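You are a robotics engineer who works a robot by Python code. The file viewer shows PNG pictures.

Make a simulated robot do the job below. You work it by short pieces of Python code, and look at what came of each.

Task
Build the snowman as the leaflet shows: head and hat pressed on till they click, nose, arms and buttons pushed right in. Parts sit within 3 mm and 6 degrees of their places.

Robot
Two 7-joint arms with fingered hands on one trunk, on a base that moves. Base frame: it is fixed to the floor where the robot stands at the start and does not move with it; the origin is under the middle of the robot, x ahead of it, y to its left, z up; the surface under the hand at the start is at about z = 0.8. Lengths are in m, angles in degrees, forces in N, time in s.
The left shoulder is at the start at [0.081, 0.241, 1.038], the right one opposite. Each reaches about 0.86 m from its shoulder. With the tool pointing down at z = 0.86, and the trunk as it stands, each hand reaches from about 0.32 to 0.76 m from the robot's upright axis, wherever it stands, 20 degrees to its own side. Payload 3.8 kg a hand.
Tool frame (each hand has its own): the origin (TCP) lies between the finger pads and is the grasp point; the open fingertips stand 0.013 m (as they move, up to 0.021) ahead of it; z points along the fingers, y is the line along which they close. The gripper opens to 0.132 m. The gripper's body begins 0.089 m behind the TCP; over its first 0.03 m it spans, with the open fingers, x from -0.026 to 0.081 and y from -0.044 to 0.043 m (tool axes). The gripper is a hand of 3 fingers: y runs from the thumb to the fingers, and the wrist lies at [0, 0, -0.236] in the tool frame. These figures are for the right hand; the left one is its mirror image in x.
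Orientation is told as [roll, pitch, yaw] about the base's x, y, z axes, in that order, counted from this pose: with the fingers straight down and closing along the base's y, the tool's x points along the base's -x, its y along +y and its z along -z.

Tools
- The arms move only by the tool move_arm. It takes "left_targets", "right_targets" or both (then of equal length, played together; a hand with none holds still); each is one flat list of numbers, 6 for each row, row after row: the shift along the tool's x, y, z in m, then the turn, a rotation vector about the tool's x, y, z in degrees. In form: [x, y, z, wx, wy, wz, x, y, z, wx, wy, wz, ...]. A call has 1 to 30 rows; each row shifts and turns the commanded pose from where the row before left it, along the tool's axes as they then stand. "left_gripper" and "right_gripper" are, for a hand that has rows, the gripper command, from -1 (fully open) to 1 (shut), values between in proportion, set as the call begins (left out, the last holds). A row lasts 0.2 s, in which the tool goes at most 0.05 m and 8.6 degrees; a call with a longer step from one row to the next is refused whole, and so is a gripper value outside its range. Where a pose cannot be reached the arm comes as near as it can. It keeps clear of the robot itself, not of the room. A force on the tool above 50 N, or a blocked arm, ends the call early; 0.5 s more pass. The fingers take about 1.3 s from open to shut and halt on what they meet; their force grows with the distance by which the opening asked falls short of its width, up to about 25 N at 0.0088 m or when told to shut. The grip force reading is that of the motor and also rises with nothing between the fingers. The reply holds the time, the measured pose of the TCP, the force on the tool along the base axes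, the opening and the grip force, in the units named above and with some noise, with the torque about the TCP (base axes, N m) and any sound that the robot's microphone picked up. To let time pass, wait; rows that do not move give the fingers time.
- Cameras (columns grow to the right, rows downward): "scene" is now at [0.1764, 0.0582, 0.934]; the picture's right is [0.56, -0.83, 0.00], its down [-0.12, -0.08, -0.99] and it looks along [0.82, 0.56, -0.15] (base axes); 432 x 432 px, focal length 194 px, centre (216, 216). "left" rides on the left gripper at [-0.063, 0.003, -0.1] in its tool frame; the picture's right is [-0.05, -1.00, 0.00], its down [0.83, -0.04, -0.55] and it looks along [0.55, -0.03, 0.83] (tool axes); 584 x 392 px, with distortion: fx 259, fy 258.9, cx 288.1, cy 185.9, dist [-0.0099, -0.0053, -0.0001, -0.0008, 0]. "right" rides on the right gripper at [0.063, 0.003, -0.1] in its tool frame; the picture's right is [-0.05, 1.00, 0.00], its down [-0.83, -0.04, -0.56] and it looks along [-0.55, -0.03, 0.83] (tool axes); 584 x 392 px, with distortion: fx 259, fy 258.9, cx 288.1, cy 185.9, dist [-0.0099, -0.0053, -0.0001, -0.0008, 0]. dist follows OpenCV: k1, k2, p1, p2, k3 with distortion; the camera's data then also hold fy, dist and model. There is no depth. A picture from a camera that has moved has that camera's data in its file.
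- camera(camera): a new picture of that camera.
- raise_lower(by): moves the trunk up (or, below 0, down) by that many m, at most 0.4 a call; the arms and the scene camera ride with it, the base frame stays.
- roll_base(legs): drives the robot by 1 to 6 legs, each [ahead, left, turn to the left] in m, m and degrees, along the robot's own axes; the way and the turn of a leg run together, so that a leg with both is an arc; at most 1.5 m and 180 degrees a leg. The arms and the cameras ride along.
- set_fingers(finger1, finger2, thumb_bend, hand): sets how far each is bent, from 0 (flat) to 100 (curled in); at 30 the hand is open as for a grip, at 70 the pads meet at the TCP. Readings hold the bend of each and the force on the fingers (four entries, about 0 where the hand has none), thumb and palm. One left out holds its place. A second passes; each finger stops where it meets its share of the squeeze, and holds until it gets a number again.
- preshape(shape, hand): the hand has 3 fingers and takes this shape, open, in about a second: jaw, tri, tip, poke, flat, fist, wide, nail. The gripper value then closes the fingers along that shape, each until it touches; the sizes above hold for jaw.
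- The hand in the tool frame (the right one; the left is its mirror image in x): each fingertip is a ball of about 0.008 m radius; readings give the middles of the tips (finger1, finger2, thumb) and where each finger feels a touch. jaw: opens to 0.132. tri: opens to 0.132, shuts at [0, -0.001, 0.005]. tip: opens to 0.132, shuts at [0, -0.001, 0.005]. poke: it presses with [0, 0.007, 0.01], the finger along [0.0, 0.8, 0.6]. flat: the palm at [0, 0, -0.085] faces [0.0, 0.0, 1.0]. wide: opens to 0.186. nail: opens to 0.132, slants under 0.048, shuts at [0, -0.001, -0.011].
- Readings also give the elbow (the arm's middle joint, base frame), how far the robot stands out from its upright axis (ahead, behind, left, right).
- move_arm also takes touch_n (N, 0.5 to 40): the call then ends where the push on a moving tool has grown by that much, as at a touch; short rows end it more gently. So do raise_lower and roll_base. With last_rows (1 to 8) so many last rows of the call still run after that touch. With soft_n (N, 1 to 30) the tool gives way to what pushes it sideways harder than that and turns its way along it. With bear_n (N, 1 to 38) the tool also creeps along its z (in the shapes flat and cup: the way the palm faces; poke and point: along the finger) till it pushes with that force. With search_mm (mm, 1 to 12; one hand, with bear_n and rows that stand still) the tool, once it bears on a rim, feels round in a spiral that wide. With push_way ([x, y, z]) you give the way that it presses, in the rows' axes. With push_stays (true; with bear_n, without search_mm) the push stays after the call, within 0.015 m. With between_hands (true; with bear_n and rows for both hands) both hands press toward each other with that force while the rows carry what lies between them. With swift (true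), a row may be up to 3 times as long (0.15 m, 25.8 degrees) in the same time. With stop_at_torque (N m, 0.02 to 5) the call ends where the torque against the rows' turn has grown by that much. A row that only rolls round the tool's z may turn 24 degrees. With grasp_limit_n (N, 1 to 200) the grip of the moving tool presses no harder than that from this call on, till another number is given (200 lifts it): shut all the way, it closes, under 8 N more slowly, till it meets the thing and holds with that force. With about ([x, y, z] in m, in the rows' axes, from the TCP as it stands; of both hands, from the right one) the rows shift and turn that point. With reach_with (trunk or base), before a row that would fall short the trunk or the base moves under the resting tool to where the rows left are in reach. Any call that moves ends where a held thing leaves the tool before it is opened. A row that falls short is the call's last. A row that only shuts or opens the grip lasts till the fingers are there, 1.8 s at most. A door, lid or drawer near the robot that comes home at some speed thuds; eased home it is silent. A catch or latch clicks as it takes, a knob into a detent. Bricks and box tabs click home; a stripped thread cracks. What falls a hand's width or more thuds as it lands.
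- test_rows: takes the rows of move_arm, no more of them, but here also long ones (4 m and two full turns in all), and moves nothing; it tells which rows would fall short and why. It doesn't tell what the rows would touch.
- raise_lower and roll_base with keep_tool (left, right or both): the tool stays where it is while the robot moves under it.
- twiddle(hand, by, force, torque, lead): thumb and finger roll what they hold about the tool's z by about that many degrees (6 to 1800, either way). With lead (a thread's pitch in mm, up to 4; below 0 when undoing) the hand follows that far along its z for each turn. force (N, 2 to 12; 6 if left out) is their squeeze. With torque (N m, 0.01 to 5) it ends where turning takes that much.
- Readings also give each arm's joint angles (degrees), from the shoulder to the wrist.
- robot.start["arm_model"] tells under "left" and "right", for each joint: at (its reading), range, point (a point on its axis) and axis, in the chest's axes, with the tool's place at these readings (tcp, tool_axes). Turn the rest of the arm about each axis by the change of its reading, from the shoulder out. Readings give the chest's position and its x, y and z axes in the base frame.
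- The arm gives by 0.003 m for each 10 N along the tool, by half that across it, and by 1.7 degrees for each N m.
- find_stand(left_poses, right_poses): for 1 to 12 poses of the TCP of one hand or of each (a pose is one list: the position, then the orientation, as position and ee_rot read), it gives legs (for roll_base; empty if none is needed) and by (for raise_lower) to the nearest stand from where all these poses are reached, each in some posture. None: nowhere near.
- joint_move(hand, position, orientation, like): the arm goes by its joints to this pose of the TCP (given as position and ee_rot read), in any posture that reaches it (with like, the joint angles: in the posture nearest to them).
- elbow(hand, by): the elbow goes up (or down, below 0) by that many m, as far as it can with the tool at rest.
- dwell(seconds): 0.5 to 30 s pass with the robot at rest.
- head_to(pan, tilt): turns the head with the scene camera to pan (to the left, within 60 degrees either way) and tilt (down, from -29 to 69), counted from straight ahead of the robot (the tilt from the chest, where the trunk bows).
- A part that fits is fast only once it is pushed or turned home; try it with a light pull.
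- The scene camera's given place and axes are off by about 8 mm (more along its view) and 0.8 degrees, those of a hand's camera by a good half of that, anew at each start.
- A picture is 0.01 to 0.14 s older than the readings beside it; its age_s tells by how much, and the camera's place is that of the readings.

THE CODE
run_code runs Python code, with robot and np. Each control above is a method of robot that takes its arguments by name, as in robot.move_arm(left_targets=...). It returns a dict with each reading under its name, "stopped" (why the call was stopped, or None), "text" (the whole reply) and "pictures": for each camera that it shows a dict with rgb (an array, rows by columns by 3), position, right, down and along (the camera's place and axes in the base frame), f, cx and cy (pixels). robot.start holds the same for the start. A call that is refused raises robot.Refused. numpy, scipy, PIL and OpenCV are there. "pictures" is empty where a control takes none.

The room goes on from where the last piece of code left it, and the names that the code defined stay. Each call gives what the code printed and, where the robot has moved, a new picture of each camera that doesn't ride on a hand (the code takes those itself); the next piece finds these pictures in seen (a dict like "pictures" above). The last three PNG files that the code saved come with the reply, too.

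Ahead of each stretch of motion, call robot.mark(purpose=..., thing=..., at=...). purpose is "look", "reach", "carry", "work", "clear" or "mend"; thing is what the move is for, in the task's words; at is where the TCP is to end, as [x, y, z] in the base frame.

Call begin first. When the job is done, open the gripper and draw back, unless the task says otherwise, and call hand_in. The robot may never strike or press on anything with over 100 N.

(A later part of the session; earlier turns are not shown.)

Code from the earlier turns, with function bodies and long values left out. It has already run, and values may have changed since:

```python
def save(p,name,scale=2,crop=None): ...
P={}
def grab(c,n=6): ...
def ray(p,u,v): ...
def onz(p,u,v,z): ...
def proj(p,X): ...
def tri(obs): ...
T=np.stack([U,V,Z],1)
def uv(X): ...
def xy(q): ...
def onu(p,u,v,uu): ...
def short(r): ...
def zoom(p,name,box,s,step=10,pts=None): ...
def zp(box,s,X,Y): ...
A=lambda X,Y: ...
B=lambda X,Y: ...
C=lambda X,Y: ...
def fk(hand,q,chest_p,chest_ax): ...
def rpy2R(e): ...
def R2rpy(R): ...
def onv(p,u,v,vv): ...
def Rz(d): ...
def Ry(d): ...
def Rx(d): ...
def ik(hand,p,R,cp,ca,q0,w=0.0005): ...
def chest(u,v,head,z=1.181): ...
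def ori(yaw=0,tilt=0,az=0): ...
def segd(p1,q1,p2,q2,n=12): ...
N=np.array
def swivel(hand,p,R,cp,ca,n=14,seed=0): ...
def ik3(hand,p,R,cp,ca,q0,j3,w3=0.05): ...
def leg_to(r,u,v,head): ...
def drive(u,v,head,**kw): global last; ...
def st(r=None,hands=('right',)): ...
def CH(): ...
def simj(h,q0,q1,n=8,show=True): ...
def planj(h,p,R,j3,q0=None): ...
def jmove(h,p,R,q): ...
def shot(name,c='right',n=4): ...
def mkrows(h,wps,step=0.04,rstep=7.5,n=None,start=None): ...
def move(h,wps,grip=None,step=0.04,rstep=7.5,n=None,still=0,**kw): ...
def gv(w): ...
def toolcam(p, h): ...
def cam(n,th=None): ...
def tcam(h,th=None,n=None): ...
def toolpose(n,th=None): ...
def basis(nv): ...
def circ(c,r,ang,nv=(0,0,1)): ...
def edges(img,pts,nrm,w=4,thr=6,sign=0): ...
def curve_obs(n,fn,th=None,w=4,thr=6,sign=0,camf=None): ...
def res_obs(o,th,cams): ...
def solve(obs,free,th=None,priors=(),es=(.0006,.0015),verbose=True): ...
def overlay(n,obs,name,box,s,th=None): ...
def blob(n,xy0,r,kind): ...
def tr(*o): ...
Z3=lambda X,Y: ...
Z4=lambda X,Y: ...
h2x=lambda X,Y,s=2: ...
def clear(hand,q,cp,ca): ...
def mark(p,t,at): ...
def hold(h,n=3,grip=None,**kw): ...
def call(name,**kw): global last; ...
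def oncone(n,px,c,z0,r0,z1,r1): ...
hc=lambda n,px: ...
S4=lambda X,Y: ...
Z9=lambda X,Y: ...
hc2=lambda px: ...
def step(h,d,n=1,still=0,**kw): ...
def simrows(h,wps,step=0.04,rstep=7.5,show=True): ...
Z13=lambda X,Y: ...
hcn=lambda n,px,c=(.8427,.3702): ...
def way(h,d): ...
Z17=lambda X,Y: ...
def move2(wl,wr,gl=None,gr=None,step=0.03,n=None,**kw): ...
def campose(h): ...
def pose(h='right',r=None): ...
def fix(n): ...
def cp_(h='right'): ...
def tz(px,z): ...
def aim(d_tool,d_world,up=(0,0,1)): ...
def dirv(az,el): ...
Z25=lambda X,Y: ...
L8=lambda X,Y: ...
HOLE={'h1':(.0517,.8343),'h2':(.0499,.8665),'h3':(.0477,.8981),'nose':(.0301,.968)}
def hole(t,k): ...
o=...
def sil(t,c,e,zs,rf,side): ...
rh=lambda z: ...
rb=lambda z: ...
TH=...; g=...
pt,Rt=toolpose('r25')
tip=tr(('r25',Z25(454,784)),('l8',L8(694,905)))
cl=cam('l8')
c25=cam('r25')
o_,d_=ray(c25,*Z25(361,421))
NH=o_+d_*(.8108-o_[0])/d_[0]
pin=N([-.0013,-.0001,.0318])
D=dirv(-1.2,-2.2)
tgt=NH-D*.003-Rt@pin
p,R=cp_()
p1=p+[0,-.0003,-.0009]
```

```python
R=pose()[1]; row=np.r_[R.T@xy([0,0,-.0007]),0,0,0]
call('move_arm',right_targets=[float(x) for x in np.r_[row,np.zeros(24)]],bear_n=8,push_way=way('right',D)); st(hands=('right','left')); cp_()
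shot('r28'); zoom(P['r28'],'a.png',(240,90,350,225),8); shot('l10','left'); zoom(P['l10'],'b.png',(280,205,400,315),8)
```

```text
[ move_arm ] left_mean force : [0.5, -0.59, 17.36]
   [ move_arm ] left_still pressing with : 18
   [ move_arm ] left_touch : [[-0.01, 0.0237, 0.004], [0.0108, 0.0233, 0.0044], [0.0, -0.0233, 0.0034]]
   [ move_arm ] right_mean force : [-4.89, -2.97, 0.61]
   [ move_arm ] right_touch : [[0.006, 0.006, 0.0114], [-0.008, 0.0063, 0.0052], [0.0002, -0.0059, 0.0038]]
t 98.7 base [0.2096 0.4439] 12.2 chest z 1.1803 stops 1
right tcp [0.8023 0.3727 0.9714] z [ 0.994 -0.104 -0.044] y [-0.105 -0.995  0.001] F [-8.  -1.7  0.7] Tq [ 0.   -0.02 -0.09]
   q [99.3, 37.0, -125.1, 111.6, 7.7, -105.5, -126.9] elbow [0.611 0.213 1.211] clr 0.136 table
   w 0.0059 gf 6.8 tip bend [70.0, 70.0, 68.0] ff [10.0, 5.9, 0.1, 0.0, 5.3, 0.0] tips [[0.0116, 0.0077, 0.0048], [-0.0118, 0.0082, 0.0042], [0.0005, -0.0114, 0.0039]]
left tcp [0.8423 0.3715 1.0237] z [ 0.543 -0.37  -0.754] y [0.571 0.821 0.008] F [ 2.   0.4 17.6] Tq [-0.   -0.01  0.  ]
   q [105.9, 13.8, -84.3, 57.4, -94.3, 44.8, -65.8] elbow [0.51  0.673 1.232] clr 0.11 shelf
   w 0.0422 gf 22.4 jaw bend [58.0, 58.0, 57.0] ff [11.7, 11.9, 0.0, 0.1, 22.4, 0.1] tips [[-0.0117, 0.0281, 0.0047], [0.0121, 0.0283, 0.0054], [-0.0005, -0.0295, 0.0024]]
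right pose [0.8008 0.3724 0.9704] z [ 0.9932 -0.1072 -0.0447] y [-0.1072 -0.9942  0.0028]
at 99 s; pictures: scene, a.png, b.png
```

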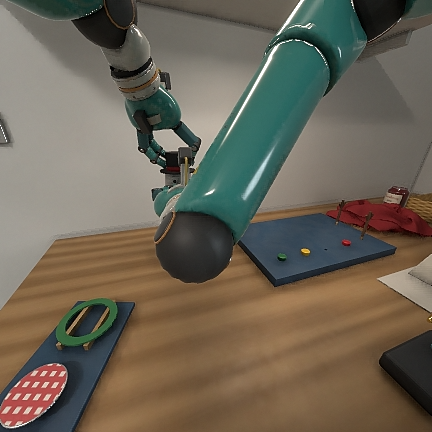

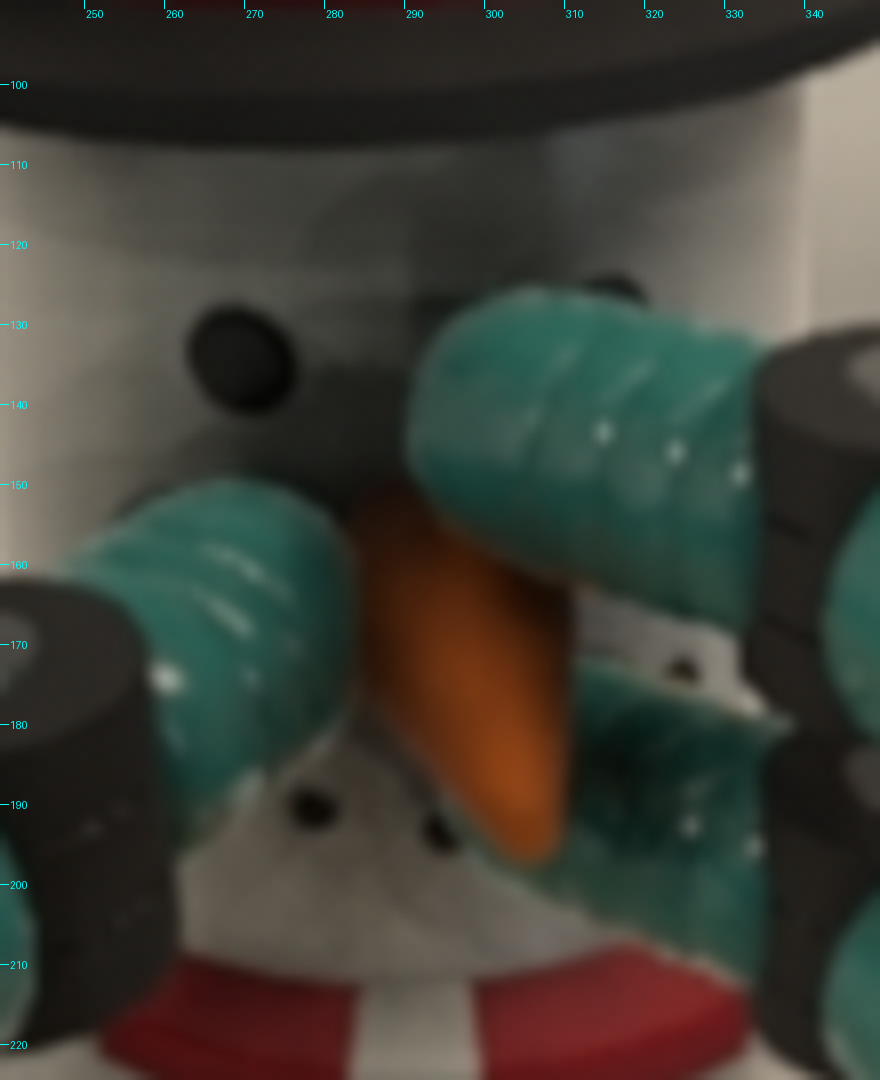

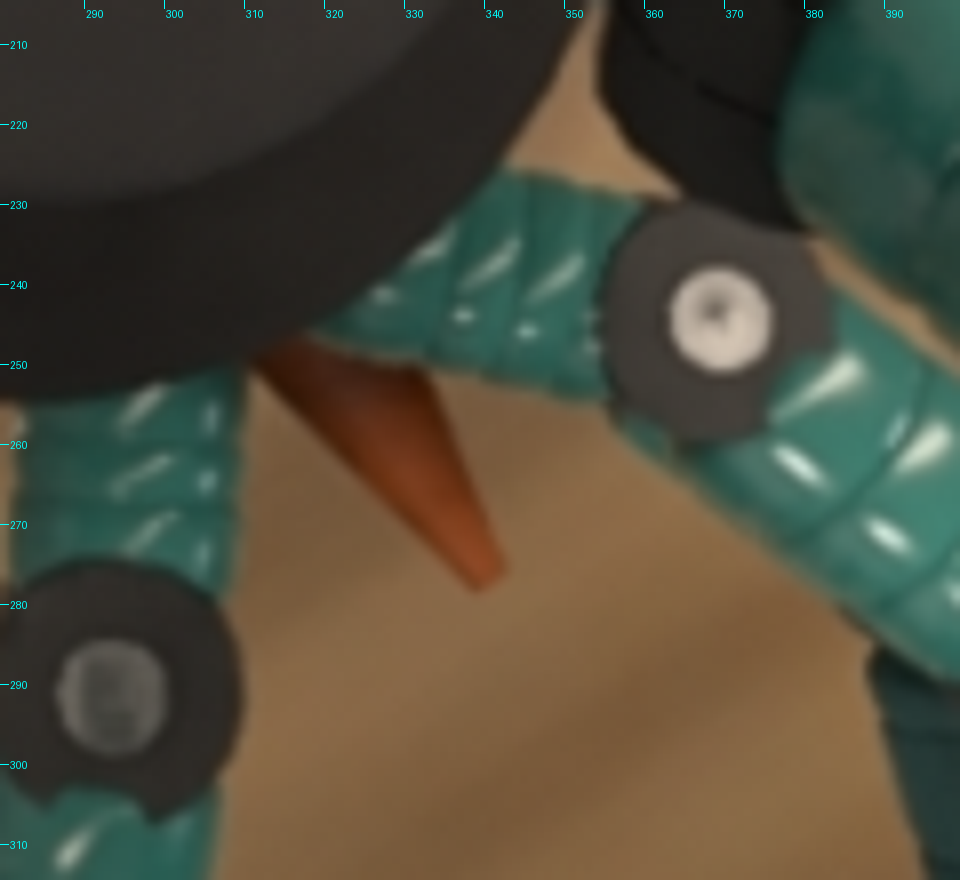

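```python
TH['e_r28']=np.zeros(6); TH['e_l10']=np.zeros(6); TH['e_r27']=np.zeros(6)
Z28=lambda X,Y: zp((240,90),8,X,Y); L10=lambda X,Y: zp((280,205),8,X,Y)
tip=tr(('r28',Z28(530,842)),('l10',L10(492,580))); print('tip',tip)
zoom(P['r28'],'a.png',(200,60,380,392),4)
def holes_px(n,keys,t=None,r=None):
    out=[]
    for k in keys:
        c=cam(n); X=hole(TH,k); p=proj(c,X)[0]; rad=int(c['f']*.005/np.linalg.norm(X-c['position'])*1.3+4)
        for i in range(3): p=blob(n,p,rad,'dark')
        out.append(dict(n=n,px=p,fn=lambda t,k=k:hole(t,k),s=.5))
    return out
def locate(n,keys=('h1','h2','h3'),zs=np.arange(.83,.87,.006),zh=None,extra=(),free=('sm','phi'),verbose=True):
    global TH
    TH.setdefault('e_'+n,np.zeros(6))
    for it in range(2):
        o=holes_px(n,keys)+list(extra)
        g=[curve_obs(n,lambda t,c,e,s=s:sil(t,c,e,zs,rb,s),w=5-2*it,thr=3) for s in (1,-1)] if zs is not None else []
        if zh is not None: g+=[curve_obs(n,lambda t,c,e,s=s:sil(t,c,e,zh,rh,s),w=5-2*it,thr=3) for s in (1,-1)]
        TH=solve(o+g,list(free),verbose=verbose and it==1,priors=[lambda t:t['sm'][2]/.0015])
    return o+g
o=locate('r28',zh=np.arange(.975,.99,.003)); print(np.degrees(TH['phi']),hole(TH,'nose'),'tip - hole',tip[0]-hole(TH,'nose'))
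overlay('r28',o,'a.png',(200,60,380,392),4)
```

```text
tip (array([0.7783, 0.37  , 0.9726]), [0.0013, 0.0013])
sm [ 0.8421  0.3682 -0.002 ] +- [0.0003 0.0001 0.0006]
phi 3.1233 +- [0.0047]
rms 1.27
178.95318583305084 [0.812  0.3688 0.9677] tip - hole [-0.0337  0.0012  0.0049]
at 99 s; pictures: a.png
```

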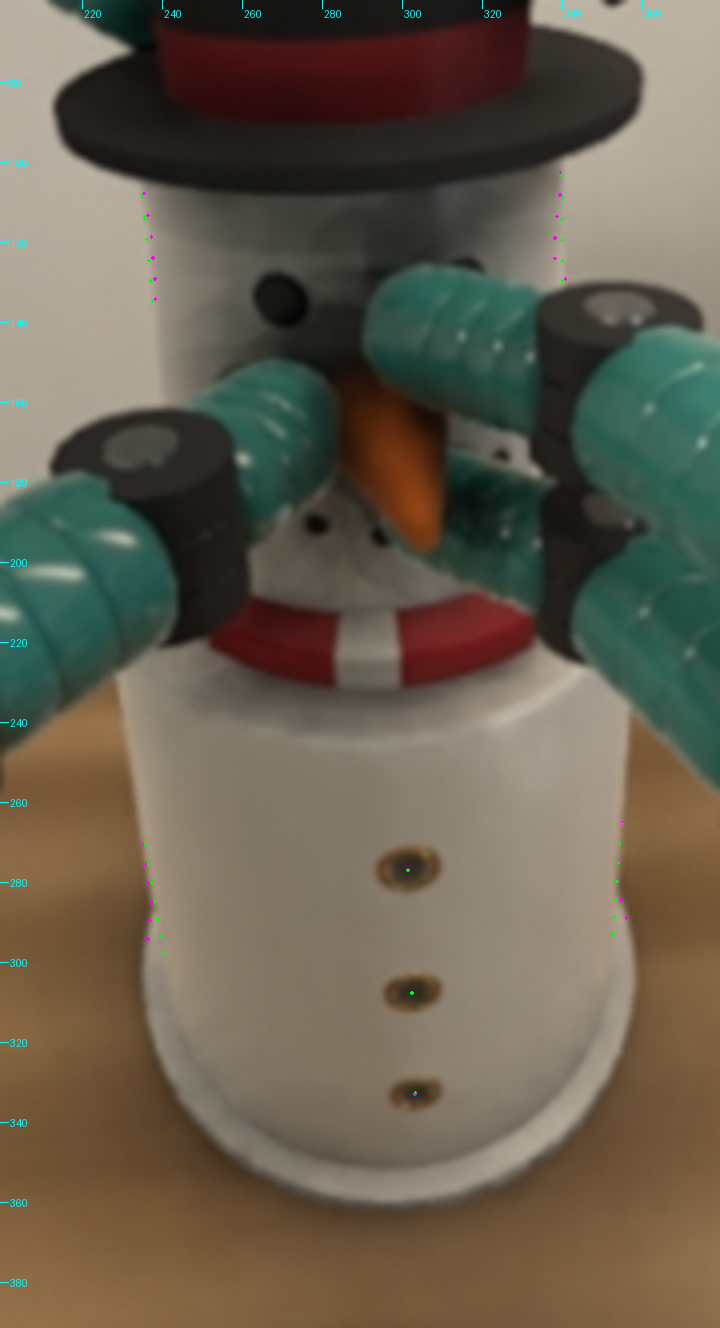

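```python
step('right',-D*.0042+[0,-.0004,0],n=2,still=3); st(); cp_()
shot('l11','left'); shot('r29'); zoom(P['l11'],'b.png',(280,205,400,315),8)
```

```text
[ move_arm ] left_mean force : [-0.03, -0.46, 17.97]
   [ move_arm ] left_still pressing with : 18
   [ move_arm ] left_touch : [[-0.0103, 0.0228, 0.0027], [0.0107, 0.0234, 0.0052], [0.0002, -0.0243, 0.0033]]
   [ move_arm ] right_mean force : [-2.12, -0.44, 0.26]
   [ move_arm ] right_touch : [[0.0061, 0.0057, 0.0067], [-0.0073, 0.0068, 0.0037], [0.0004, -0.0051, 0.0043]]
t 100.1 base [0.2096 0.4439] 12.2 chest z 1.1803 stops 1
right tcp [0.8022 0.3723 0.9715] z [ 0.993 -0.106 -0.044] y [-0.106 -0.994  0.001] F [-1.5  1.1 -0.5] Tq [ 0.01  0.02 -0.03]
   q [99.4, 37.1, -125.1, 111.8, 7.6, -105.6, -126.8] elbow [0.611 0.212 1.212] clr 0.137 table
   w 0.0067 gf 4.6 tip bend [70.0, 70.0, 67.0] ff [4.0, 4.6, 0.0, 0.1, 4.1, 0.0] tips [[0.0116, 0.0077, 0.0048], [-0.0118, 0.0082, 0.0042], [0.0003, -0.0118, 0.0027]]
right pose [0.8006 0.3721 0.9705] z [ 0.9934 -0.1059 -0.0449] y [-0.1059 -0.9944  0.0023]
at 100 s; pictures: scene, b.png
```

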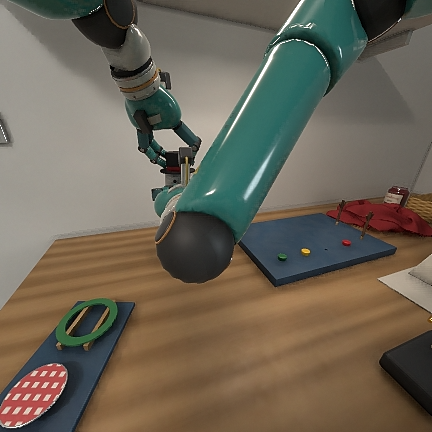

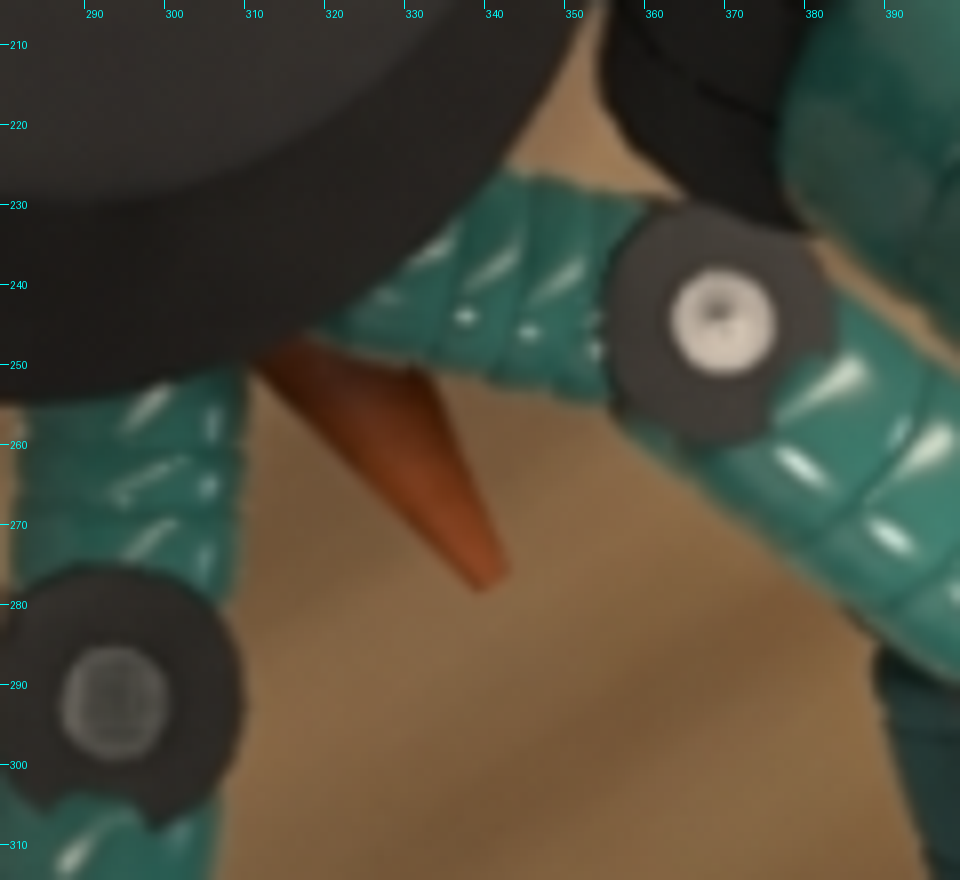

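```python
step('right',-D*.0025,n=1,still=4); st(); cp_()
shot('l12','left'); zoom(P['l12'],'b.png',(280,205,400,315),8)
```

```text
[ move_arm ] left_mean force : [-0.67, -0.86, 17.79]
   [ move_arm ] left_still pressing with : 18
   [ move_arm ] left_touch : [[-0.0109, 0.0224, 0.0032], [0.0112, 0.0231, 0.005], [-0.0006, -0.0239, 0.0027]]
   [ move_arm ] right_mean force : [0.05, 0.84, -0.7]
   [ move_arm ] right_touch : [[0.0064, 0.0063, 0.0053], [-0.0068, 0.006, 0.0046], [0.0, -0.0045, 0.0044]]
t 101.2 base [0.2096 0.4439] 12.2 chest z 1.1803 stops 1
right tcp [0.8008 0.3722 0.9729] z [ 0.993 -0.106 -0.044] y [-0.106 -0.994  0.001] F [ 0.3  1.9 -0.1] Tq [-0.    0.02  0.01]
   q [99.5, 37.2, -125.1, 112.4, 7.6, -106.1, -126.8] elbow [0.611 0.212 1.212] clr 0.138 table
   w 0.0056 gf 5.1 tip bend [70.0, 70.0, 68.0] ff [2.6, 4.2, 0.1, 0.1, 4.0, 0.0] tips [[0.0116, 0.0077, 0.0048], [-0.0118, 0.0082, 0.0042], [0.0003, -0.0119, 0.0041]]
right pose [0.7984 0.3719 0.9719] z [ 0.9934 -0.1054 -0.0445] y [-0.1055 -0.9944  0.0003]
at 101 s; pictures: scene, b.png
```

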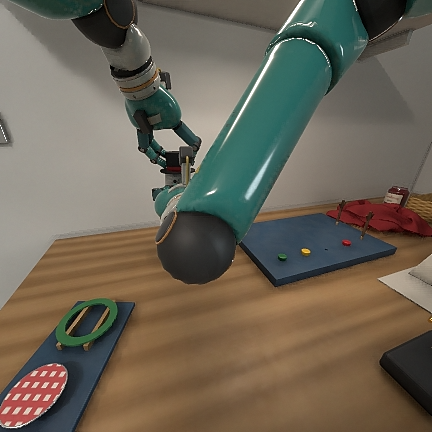

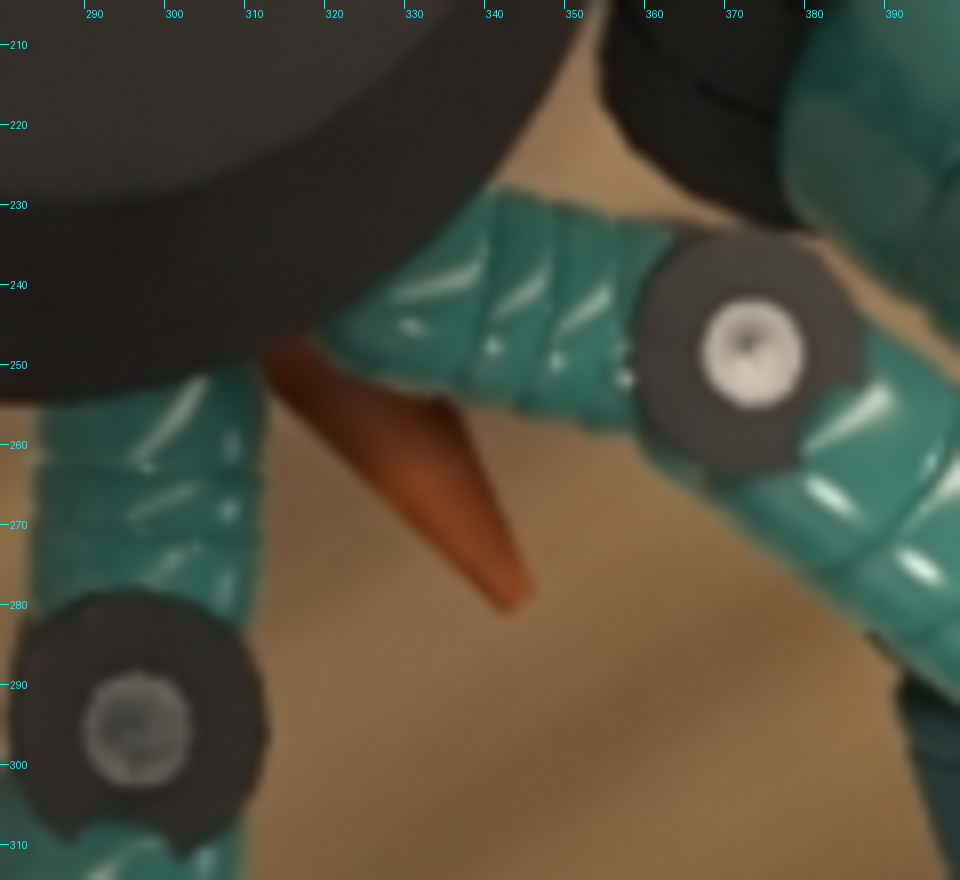

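```python
mark('mend','the nose',[.796,.372,.971])
hold('right',1,grip=gv(.016))
step('right',-D*.005+[0,.0005,-.0004],n=1,still=1)
hold('right',1,grip=1,grasp_limit_n=14); st(); cp_()
shot('l13','left'); zoom(P['l13'],'b.png',(280,205,400,315),8); zoom(shot('r30'),'a.png',(240,90,350,225),8)
```

```text
[ move_arm ] left_mean force : [-0.55, -0.66, 17.94]
   [ move_arm ] left_still pressing with : 18
   [ move_arm ] left_touch : [[-0.0095, 0.0229, 0.0031], [0.0112, 0.0236, 0.0052], [0.0007, -0.0235, 0.003]]
   [ move_arm ] right_mean force : [-0.05, 0.26, -0.15]
   [ move_arm ] left_still pressing with : 18
   [ move_arm ] left_touch : [[-0.0098, 0.0225, 0.0025], [0.0118, 0.0233, 0.0044], [0.0, -0.024, 0.0034]]
   [ move_arm ] left_mean force : [-0.42, -0.43, 17.56]
   [ move_arm ] left_still pressing with : 18
   [ move_arm ] left_touch : [[-0.0105, 0.023, 0.0039], [0.0112, 0.0233, 0.0052], [0.0001, -0.0241, 0.0019]]
   [ move_arm ] right_mean force : [-0.4, -0.2, -0.25]
   [ move_arm ] right_touch : [[0.0052, 0.0055, 0.0056], [-0.0061, 0.0056, 0.0108], [0.0007, -0.0033, 0.0058]]
t 104.3 base [0.2096 0.4439] 12.2 chest z 1.1803 stops 1
right tcp [0.7938 0.3733 0.9724] z [ 0.993 -0.106 -0.044] y [-0.106 -0.994  0.001] F [-0.6 -0.1 -0.4] Tq [-0.02  0.04  0.01]
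   q [99.3, 36.9, -125.0, 113.1, 7.7, -107.1, -126.7] elbow [0.612 0.214 1.21 ] clr 0.136 gun
   w 0.0012 gf 13.5 tip bend [70.0, 71.0, 69.0] ff [4.1, 5.6, 0.0, 0.0, 6.2, 0.0] tips [[0.0115, 0.007, 0.0054], [-0.0122, 0.0056, 0.0052], [0.0004, -0.0091, 0.0037]]
right pose [0.7933 0.3736 0.9719] z [ 0.9934 -0.1055 -0.0442] y [-0.1056 -0.9944  0.0005]
at 104 s; pictures: scene, b.png, a.png
```

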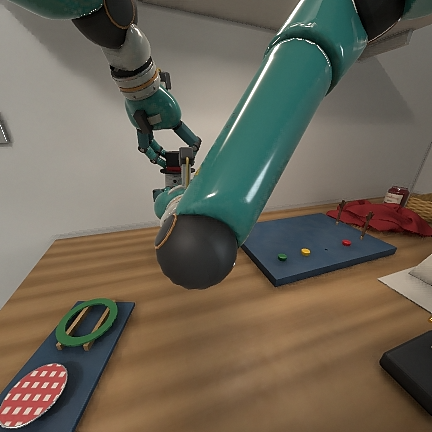

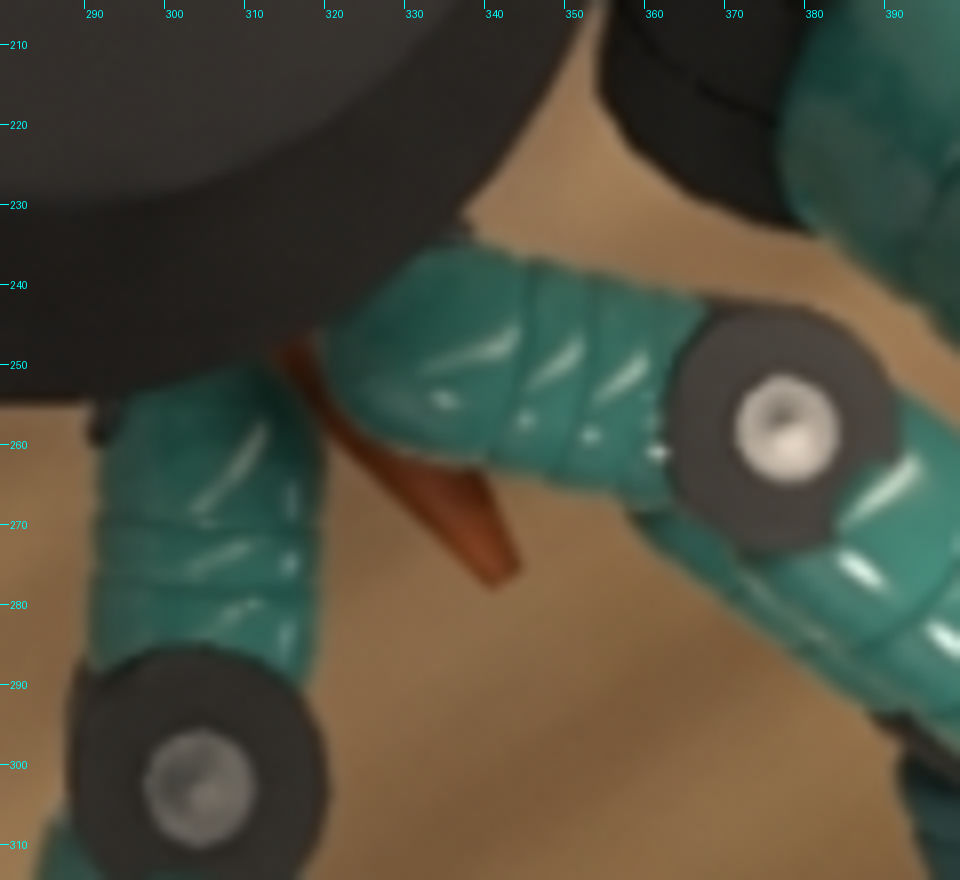

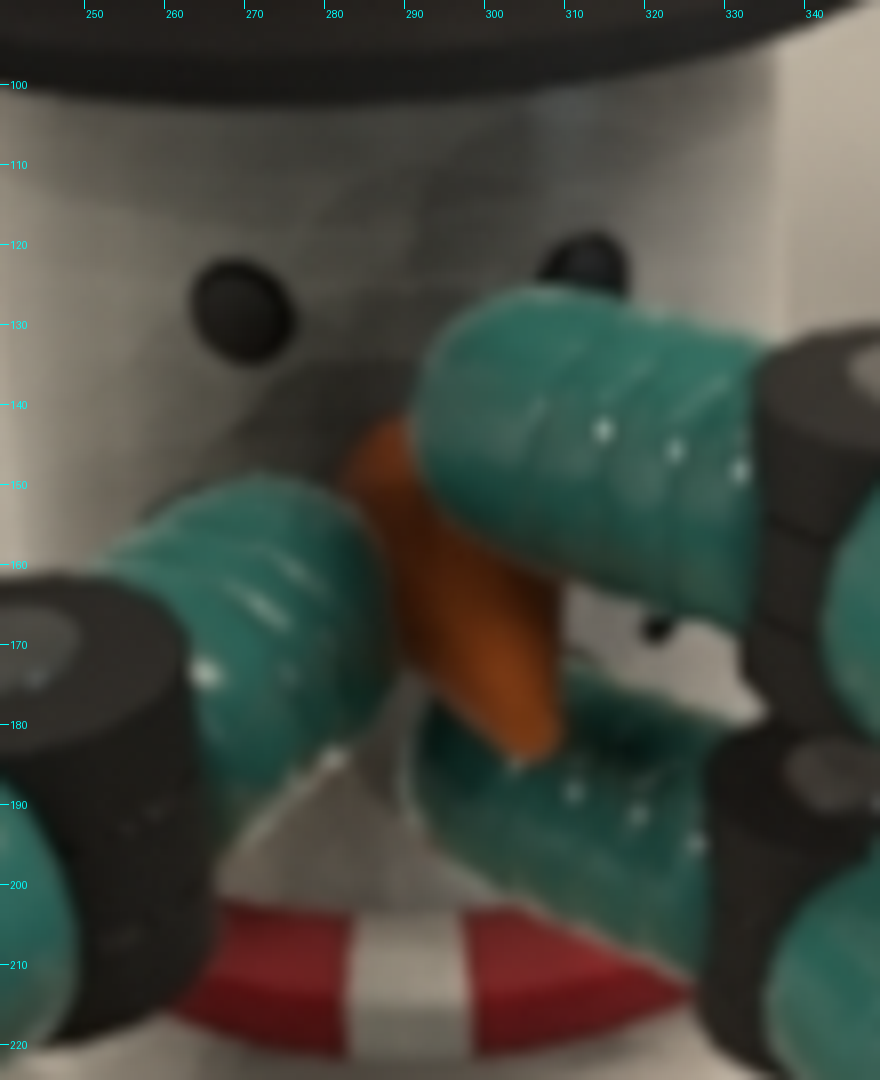

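```python
mark('work','the nose',[.797,.373,.971])
D=dirv(-1.2,-3.5)
hold('right',7,bear_n=10,push_way=way('right',D)); st(hands=('right','left')); cp_()
shot('l14','left'); zoom(P['l14'],'b.png',(280,205,400,315),8); zoom(shot('r31'),'a.png',(240,90,350,225),8)
```

```text
[ move_arm ] left_mean force : [1.93, -0.24, 16.65]
   [ move_arm ] left_still pressing with : 18
   [ move_arm ] left_touch : [[-0.0102, 0.0238, 0.003], [0.0109, 0.0227, 0.0046], [0.0005, -0.0235, 0.0029]]
   [ move_arm ] right_mean force : [-7.39, -2.59, 0.08]
   [ move_arm ] right_touch : [[0.0064, 0.0051, 0.0069], [-0.0067, 0.004, 0.0115], [0.0006, -0.0018, 0.0047]]
t 105.9 base [0.2096 0.4439] 12.2 chest z 1.1803 stops 1
right tcp [0.7958 0.3739 0.9714] z [ 0.993 -0.106 -0.045] y [-0.106 -0.994  0.001] F [-9.9  1.3  0.7] Tq [ 0.02  0.06 -0.06]
   q [99.3, 37.0, -125.0, 112.6, 7.8, -106.5, -126.8] elbow [0.612 0.214 1.21 ] clr 0.137 table
   w 0.0013 gf 14.3 tip bend [71.0, 71.0, 69.0] ff [11.4, 11.6, 0.1, 0.1, 13.9, 0.0] tips [[0.0124, 0.0054, 0.0046], [-0.0122, 0.0056, 0.0052], [0.0003, -0.0084, 0.0026]]
left tcp [0.8437 0.3699 1.0242] z [ 0.544 -0.371 -0.752] y [0.571 0.821 0.008] F [ 3.4 -1.6 17.6] Tq [0.04 0.02 0.03]
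   q [105.9, 13.7, -84.3, 57.2, -94.4, 44.8, -65.8] elbow [0.51  0.673 1.227] clr 0.11 shelf
   w 0.0422 gf 22.4 jaw bend [58.0, 58.0, 57.0] ff [11.4, 11.8, 0.1, 0.1, 22.5, 0.1] tips [[-0.0117, 0.0281, 0.0047], [0.0121, 0.0283, 0.0054], [-0.0005, -0.0295, 0.0024]]
right pose [0.7948 0.3736 0.9702] z [ 0.9933 -0.1052 -0.0478] y [-0.1052 -0.9944  0.0016]
at 106 s; pictures: scene, b.png, a.png
```

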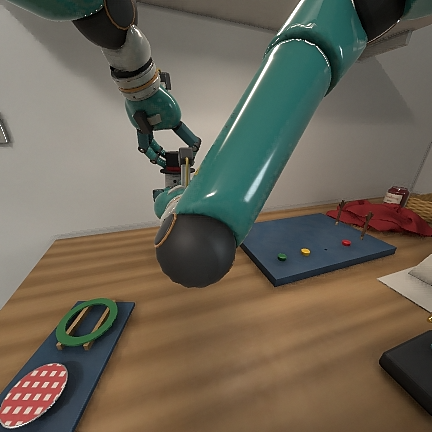

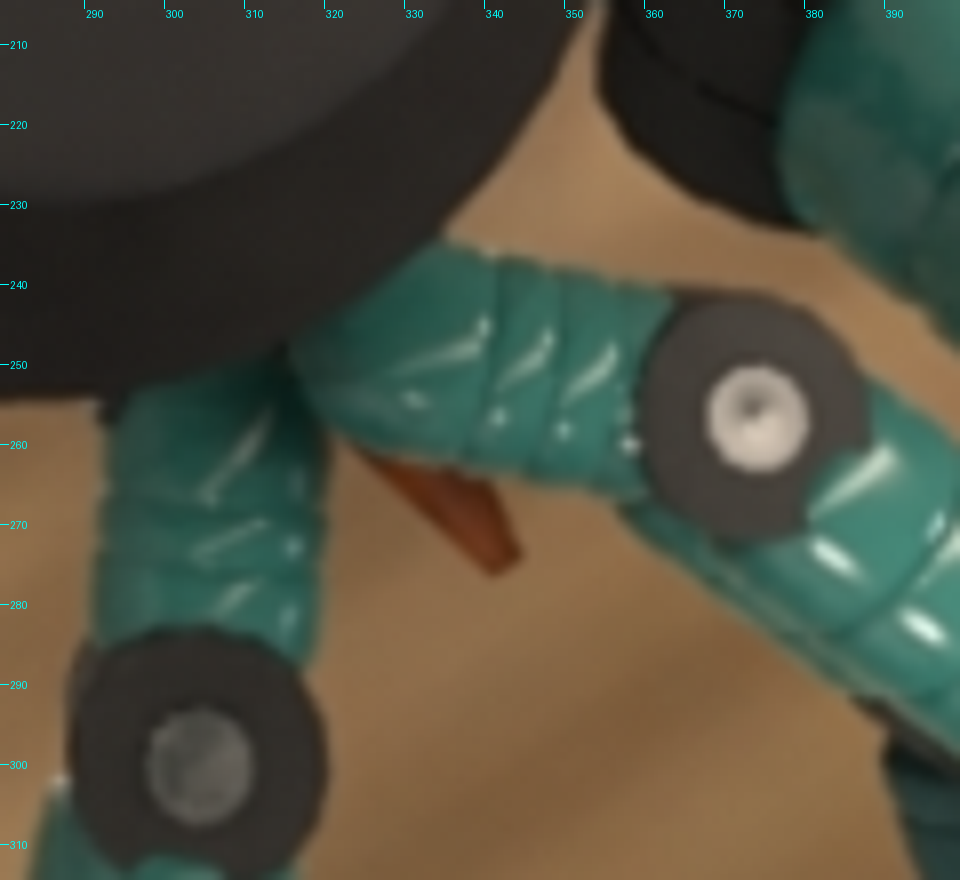

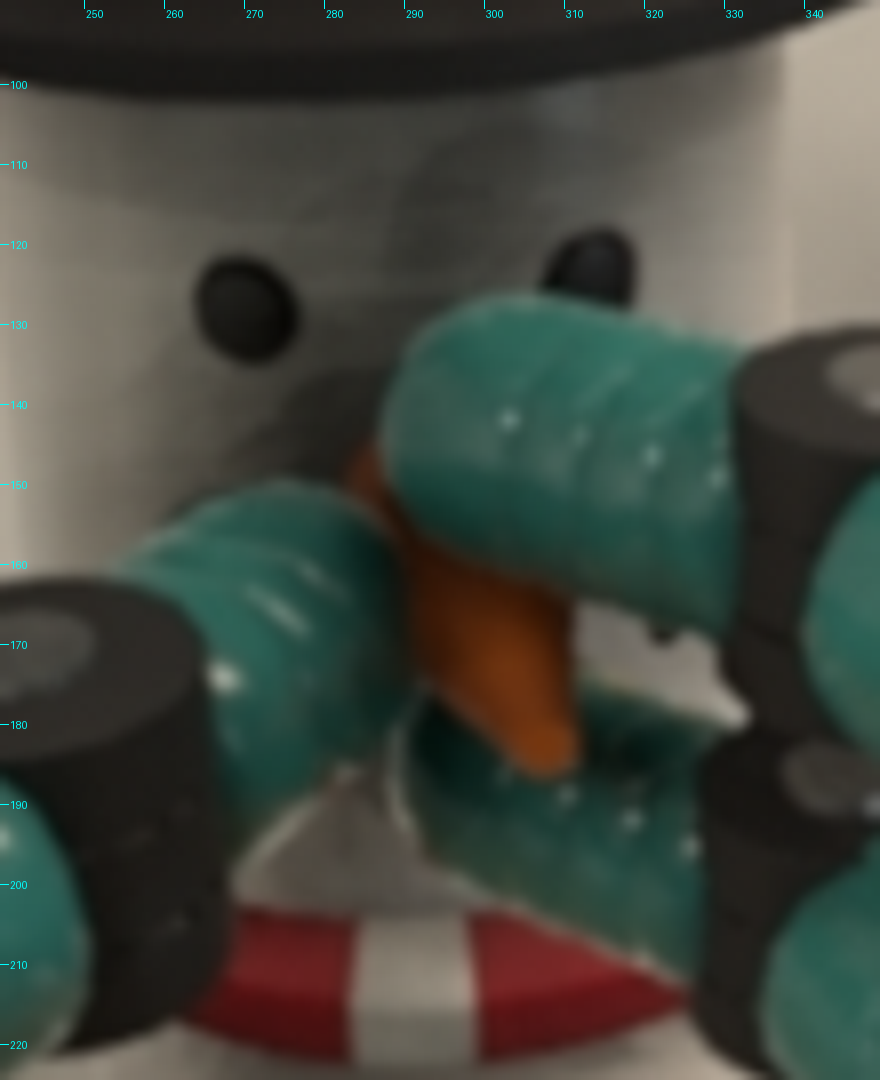

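```python
step('right',-D*.0065,n=2,still=3); st(); cp_()
shot('l15','left'); zoom(P['l15'],'a.png',(310,240,370,300),10)
step('right',-D*.0015,n=1,still=4); st(); cp_()
shot('l16','left'); zoom(P['l16'],'b.png',(310,240,370,300),10)
```

```text
[ move_arm ] left_mean force : [0.23, -0.57, 18.39]
   [ move_arm ] left_still pressing with : 18
   [ move_arm ] left_touch : [[-0.0106, 0.0231, 0.0028], [0.0111, 0.0225, 0.0046], [-0.0001, -0.0248, 0.0028]]
   [ move_arm ] right_mean force : [1.13, 0.62, 0.12]
   [ move_arm ] right_touch : [[0.0072, 0.0045, 0.0068], [-0.0074, 0.0038, 0.0123], [0.0002, -0.002, 0.0045]]
t 107.0 base [0.2097 0.4439] 12.2 chest z 1.1803 stops 1
right tcp [0.795  0.3747 0.971 ] z [ 0.993 -0.108 -0.045] y [-0.108 -0.994  0.001] F [2. 1. 1.] Tq [-0.02  0.04  0.  ]
   q [99.2, 36.8, -125.0, 112.9, 7.7, -107.1, -126.7] elbow [0.609 0.214 1.208] clr 0.136 table
   w 0.0011 gf 13.8 tip bend [71.0, 71.0, 69.0] ff [11.7, 10.6, 0.0, 0.0, 10.7, 0.0] tips [[0.0121, 0.0073, 0.0047], [-0.0122, 0.0056, 0.0052], [0.0003, -0.0084, 0.0026]]
right pose [0.7938 0.3736 0.9711] z [ 0.9931 -0.1079 -0.0455] y [-0.1079 -0.9942  0.0027]
   [ move_arm ] left_mean force : [0.44, -1.3, 17.84]
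   [ move_arm ] left_still pressing with : 18
   [ move_arm ] left_touch : [[-0.0107, 0.022, 0.0038], [0.0114, 0.023, 0.005], [-0.0001, -0.0238, 0.0032]]
   [ move_arm ] right_mean force : [1.37, 2.18, 1.31]
   [ move_arm ] right_touch : [None, None, [0.0, -0.0001, 0.0026]]
t 108.3 base [0.2096 0.4439] 12.2 chest z 1.1803 stops 1
right tcp [0.7925 0.3767 0.9732] z [ 0.994 -0.101 -0.04 ] y [-0.101 -0.995 -0.001] F [1.1 3.4 2.5] Tq [-0.02 -0.    0.05]
   q [99.2, 36.7, -125.0, 113.2, 7.4, -107.4, -126.6] elbow [0.609 0.214 1.208] clr 0.136 gun
   w 0.0 gf 13.9 tip bend [73.0, 74.0, 72.0] ff [0.2, 0.0, 0.0, 0.0, 8.2, 0.0] tips [[0.0122, 0.0009, 0.0027], [-0.0118, -0.0003, 0.0021], [-0.0003, -0.0048, 0.0018]]
right pose [0.7914 0.3758 0.9718] z [ 0.994  -0.1016 -0.0415] y [-0.1018 -0.9948 -0.0022]
at 108 s; pictures: scene, a.png, b.png
```

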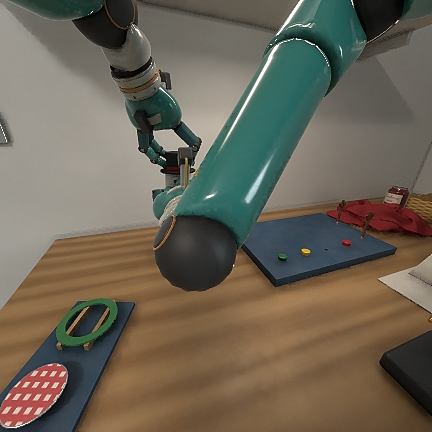

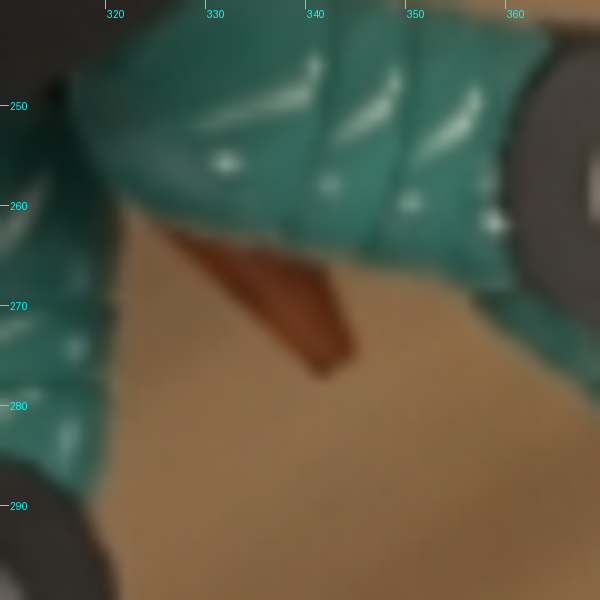

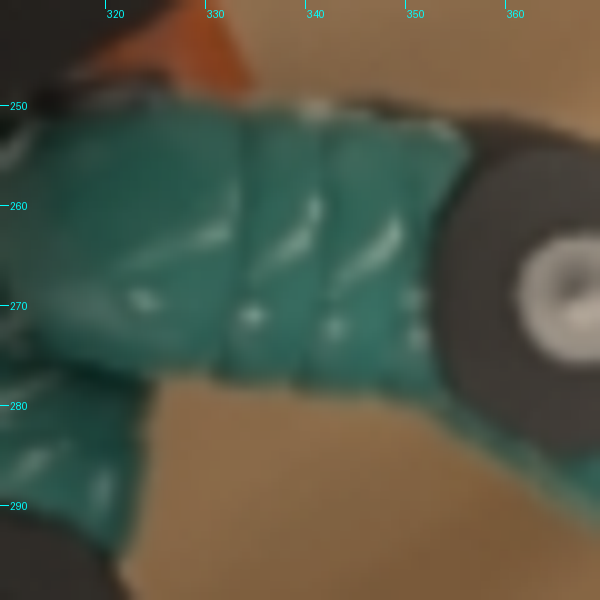

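```python
mark('clear','the nose',[.745,.375,.975])
step('right',-D*.012,n=3,grip=gv(.03)); step('right',-D*.033,n=2); st(hands=('right','left')); cp_()
shot('l17','left'); zoom(P['l17'],'b.png',(280,205,400,315),8); zoom(shot('r32'),'a.png',(210,20,370,300),4)
```

```text
[ move_arm ] left_still pressing with : 18
   [ move_arm ] left_touch : [[-0.0101, 0.0236, 0.0034], [0.0107, 0.0228, 0.0051], [-0.0004, -0.0245, 0.0031]]
   [ move_arm ] left_still pressing with : 18
   [ move_arm ] left_touch : [[-0.0099, 0.0235, 0.0037], [0.0108, 0.0235, 0.0048], [0.0005, -0.0241, 0.0032]]
t 111.0 base [0.2096 0.4439] 12.2 chest z 1.1807 stops 1
right tcp [0.7467 0.3768 0.9744] z [ 0.994 -0.101 -0.042] y [-0.101 -0.995 -0.001] F [-0.  -1.1  0.3] Tq [-0.   -0.01  0.  ]
   q [103.4, 31.0, -130.2, 120.2, 14.8, -114.9, -117.8] elbow [0.608 0.252 1.224] clr 0.127 gun
   w 0.03 gf 0.1 tip bend [61.0, 61.0, 61.0] ff [0.1, 0.1, 0.0, 0.0, 0.0, 0.0] tips [[0.0121, 0.0236, 0.0047], [-0.0115, 0.0231, 0.0055], [0.0003, -0.0237, 0.0037]]
left tcp [0.8428 0.3703 1.0242] z [ 0.542 -0.372 -0.754] y [0.572 0.82  0.007] F [ 0.1  0.1 18.3] Tq [0.   0.01 0.01]
   q [105.8, 13.8, -84.4, 57.4, -94.4, 44.7, -65.7] elbow [0.51  0.674 1.23 ] clr 0.11 shelf
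   w 0.0422 gf 21.9 jaw bend [58.0, 58.0, 57.0] ff [10.4, 12.0, 0.0, 0.1, 22.2, 0.0] tips [[-0.0117, 0.0281, 0.0047], [0.0121, 0.0283, 0.0054], [-0.0005, -0.0295, 0.0024]]
right pose [0.7453 0.3761 0.9745] z [ 0.9941 -0.1003 -0.0415] y [-0.1004 -0.9949  0.0001]
at 111 s; pictures: scene, b.png, a.png
```

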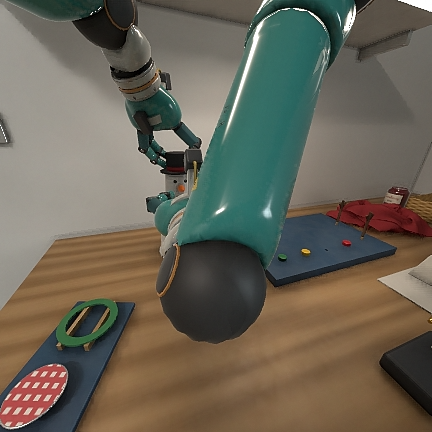

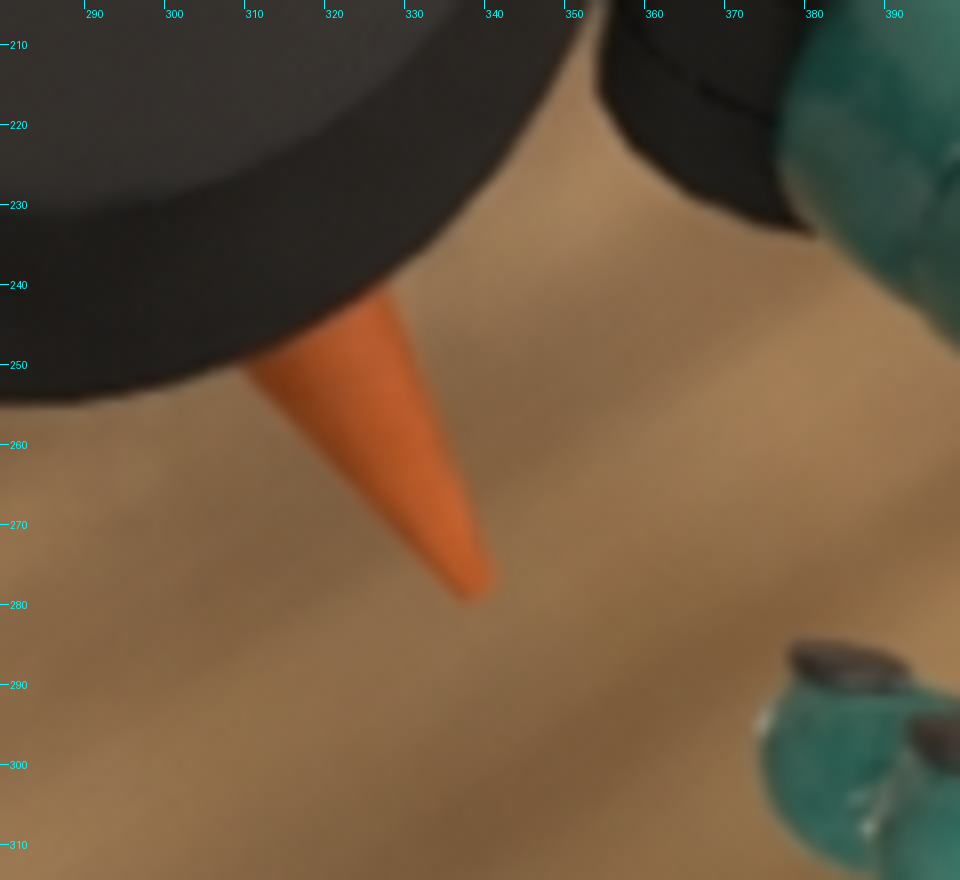

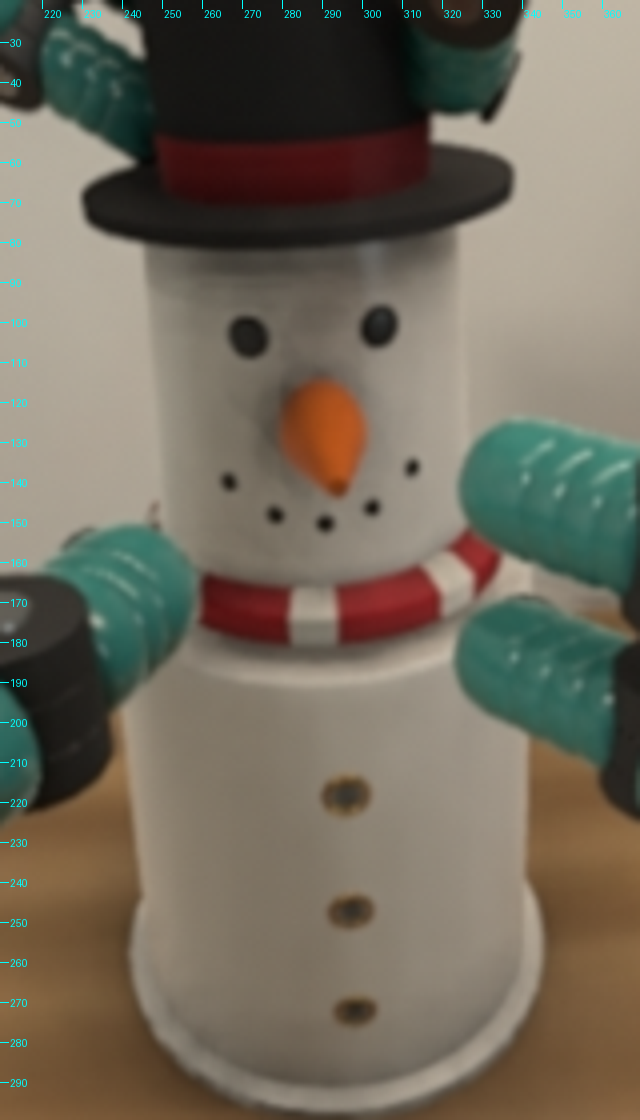

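```python
TH['e_l17']=np.zeros(6)
Z32=lambda X,Y: zp((210,20),4,X,Y)
o=locate('r32',zs=np.arange(.845,.88,.006),zh=np.arange(.962,.99,.004)); print('facing',np.degrees(TH['phi']))
tip=tr(('r32',Z32(338,487)),('l17',L10(480,590))); print('tip',tip,'tip-hole',tip[0]-hole(TH,'nose'))
c=TH['sm']; f=lambda p: oncone('r32',Z32(*p),c,.937+c[2],.0324,.998+c[2],.0281)
print([f(p) for p in [(248,337),(379,326),(326,523)]])
o_,d_=ray(cam('r32'),*Z32(338,487)); h=hole(TH,'nose'); ts=np.linspace(.05,.2,3000); X=o_+ts[:,None]*d_; i=np.argmin(abs(np.linalg.norm(X-h,axis=1)[:np.argmin(np.linalg.norm(X-h,axis=1))]-.0348)); print(X[i]-h)
```

```text
sm [ 0.8423  0.3682 -0.0002] +- [0.0005 0.0001 0.0006]
phi 3.1222 +- [0.0057]
rms 0.85
facing 178.88817950362372
tip (array([0.7785, 0.3711, 0.9731]), [0.0013, 0.0013]) tip-hole [-0.0337  0.0023  0.0036]
[(np.float64(156.1), np.float64(0.9835)), (np.float64(200.2), np.float64(0.9838)), (np.float64(178.7), np.float64(0.9503))]
[-0.0346  0.0012  0.0041]
at 111 s; pictures: none, as the robot has not moved
```

```python
BT={'yellow':N([.699,.1088]),'green':N([.699,.1736]),'red':N([.6992,-.0212])}
Rb=ori(70); yb=(T.T@Rb)[:,1]
def above(k,z): return N([*BT[k],z])-yb*.002
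wps=[([.72,.27,.965],ori(125,55,0)),([.703,.15,.915],ori(80,12,0)),(above('yellow',.865),Rb)]
print(simrows('right',wps))
mark('reach','the yellow button',above('yellow',.834))
move('right',wps); st(); cp_()
save(shot('r33'),'a.png',2)
```

```text
[0.739 0.352 0.974] [ 103.   39. -125.  127.   16. -111. -111.] 0.0 0.0 0.122 gun
   [0.732 0.328 0.972] [ 102.   49. -122.  133.   16. -104. -104.] 0.0 0.0 0.118 gun
   [0.727 0.302 0.969] [ 102.   60. -119.  137.   17.  -94.  -98.] 0.0 0.0 0.115 gun
   [0.721 0.276 0.966] [ 102.   72. -118.  140.   17.  -81.  -93.] 0.0 0.0 0.113 gun
   [0.716 0.25  0.961] [ 104.   80. -116.  139.   29.  -72.  -92.] 0.0 0.0 0.128 gun
   [0.712 0.223 0.953] [ 106.   85. -114.  135.   45.  -65.  -94.] 0.0 0.0 0.136 leafTop
   [0.708 0.195 0.941] [ 106.   89. -114.  129.   61.  -59. -100.] 0.0 0.0 0.128 leafTop
   [0.704 0.164 0.924] [ 105.   91. -114.  121.   78.  -55. -108.] 0.0 0.0 0.112 leafTop
   [0.702 0.129 0.893] [ 100.   90. -115.  109.   94.  -55. -117.] 0.0 0.0 0.09 leafTop
   [0.701 0.108 0.865] [  96.   87. -115.  101.  101.  -55. -121.] 0.0 0.0 0.075 leafTop
(0.075, 'leafTop')
   [ move_arm ] left_still pressing with : 18
   [ move_arm ] left_touch : [[-0.0103, 0.0231, 0.0025], [0.0112, 0.0231, 0.005], [0.0001, -0.024, 0.0034]]
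t 115.5 base [0.2096 0.4439] 12.2 chest z 1.179 stops 1
right tcp [0.7024 0.1079 0.8644] z [-0.002  0.001 -1.   ] y [-0.94   0.342  0.002] F [-1.1 -0.3 -0.1] Tq [-0.02 -0.05  0.01]
   q [97.7, 87.2, -116.4, 101.2, 101.4, -55.2, -121.6] elbow [ 0.493 -0.024  1.269] clr 0.074 leafTop
   w 0.0304 gf 0.1 tip bend [61.0, 61.0, 61.0] ff [0.0, 0.0, 0.0, 0.0, 0.0, 0.0] tips [[0.0121, 0.0236, 0.0047], [-0.0115, 0.0231, 0.0055], [0.0003, -0.0237, 0.0037]]
right pose [0.7015 0.1073 0.8641] z [ 0.0004  0.0007 -1.    ] y [-0.9401  0.3408 -0.0002]
at 115 s; pictures: scene, a.png
```

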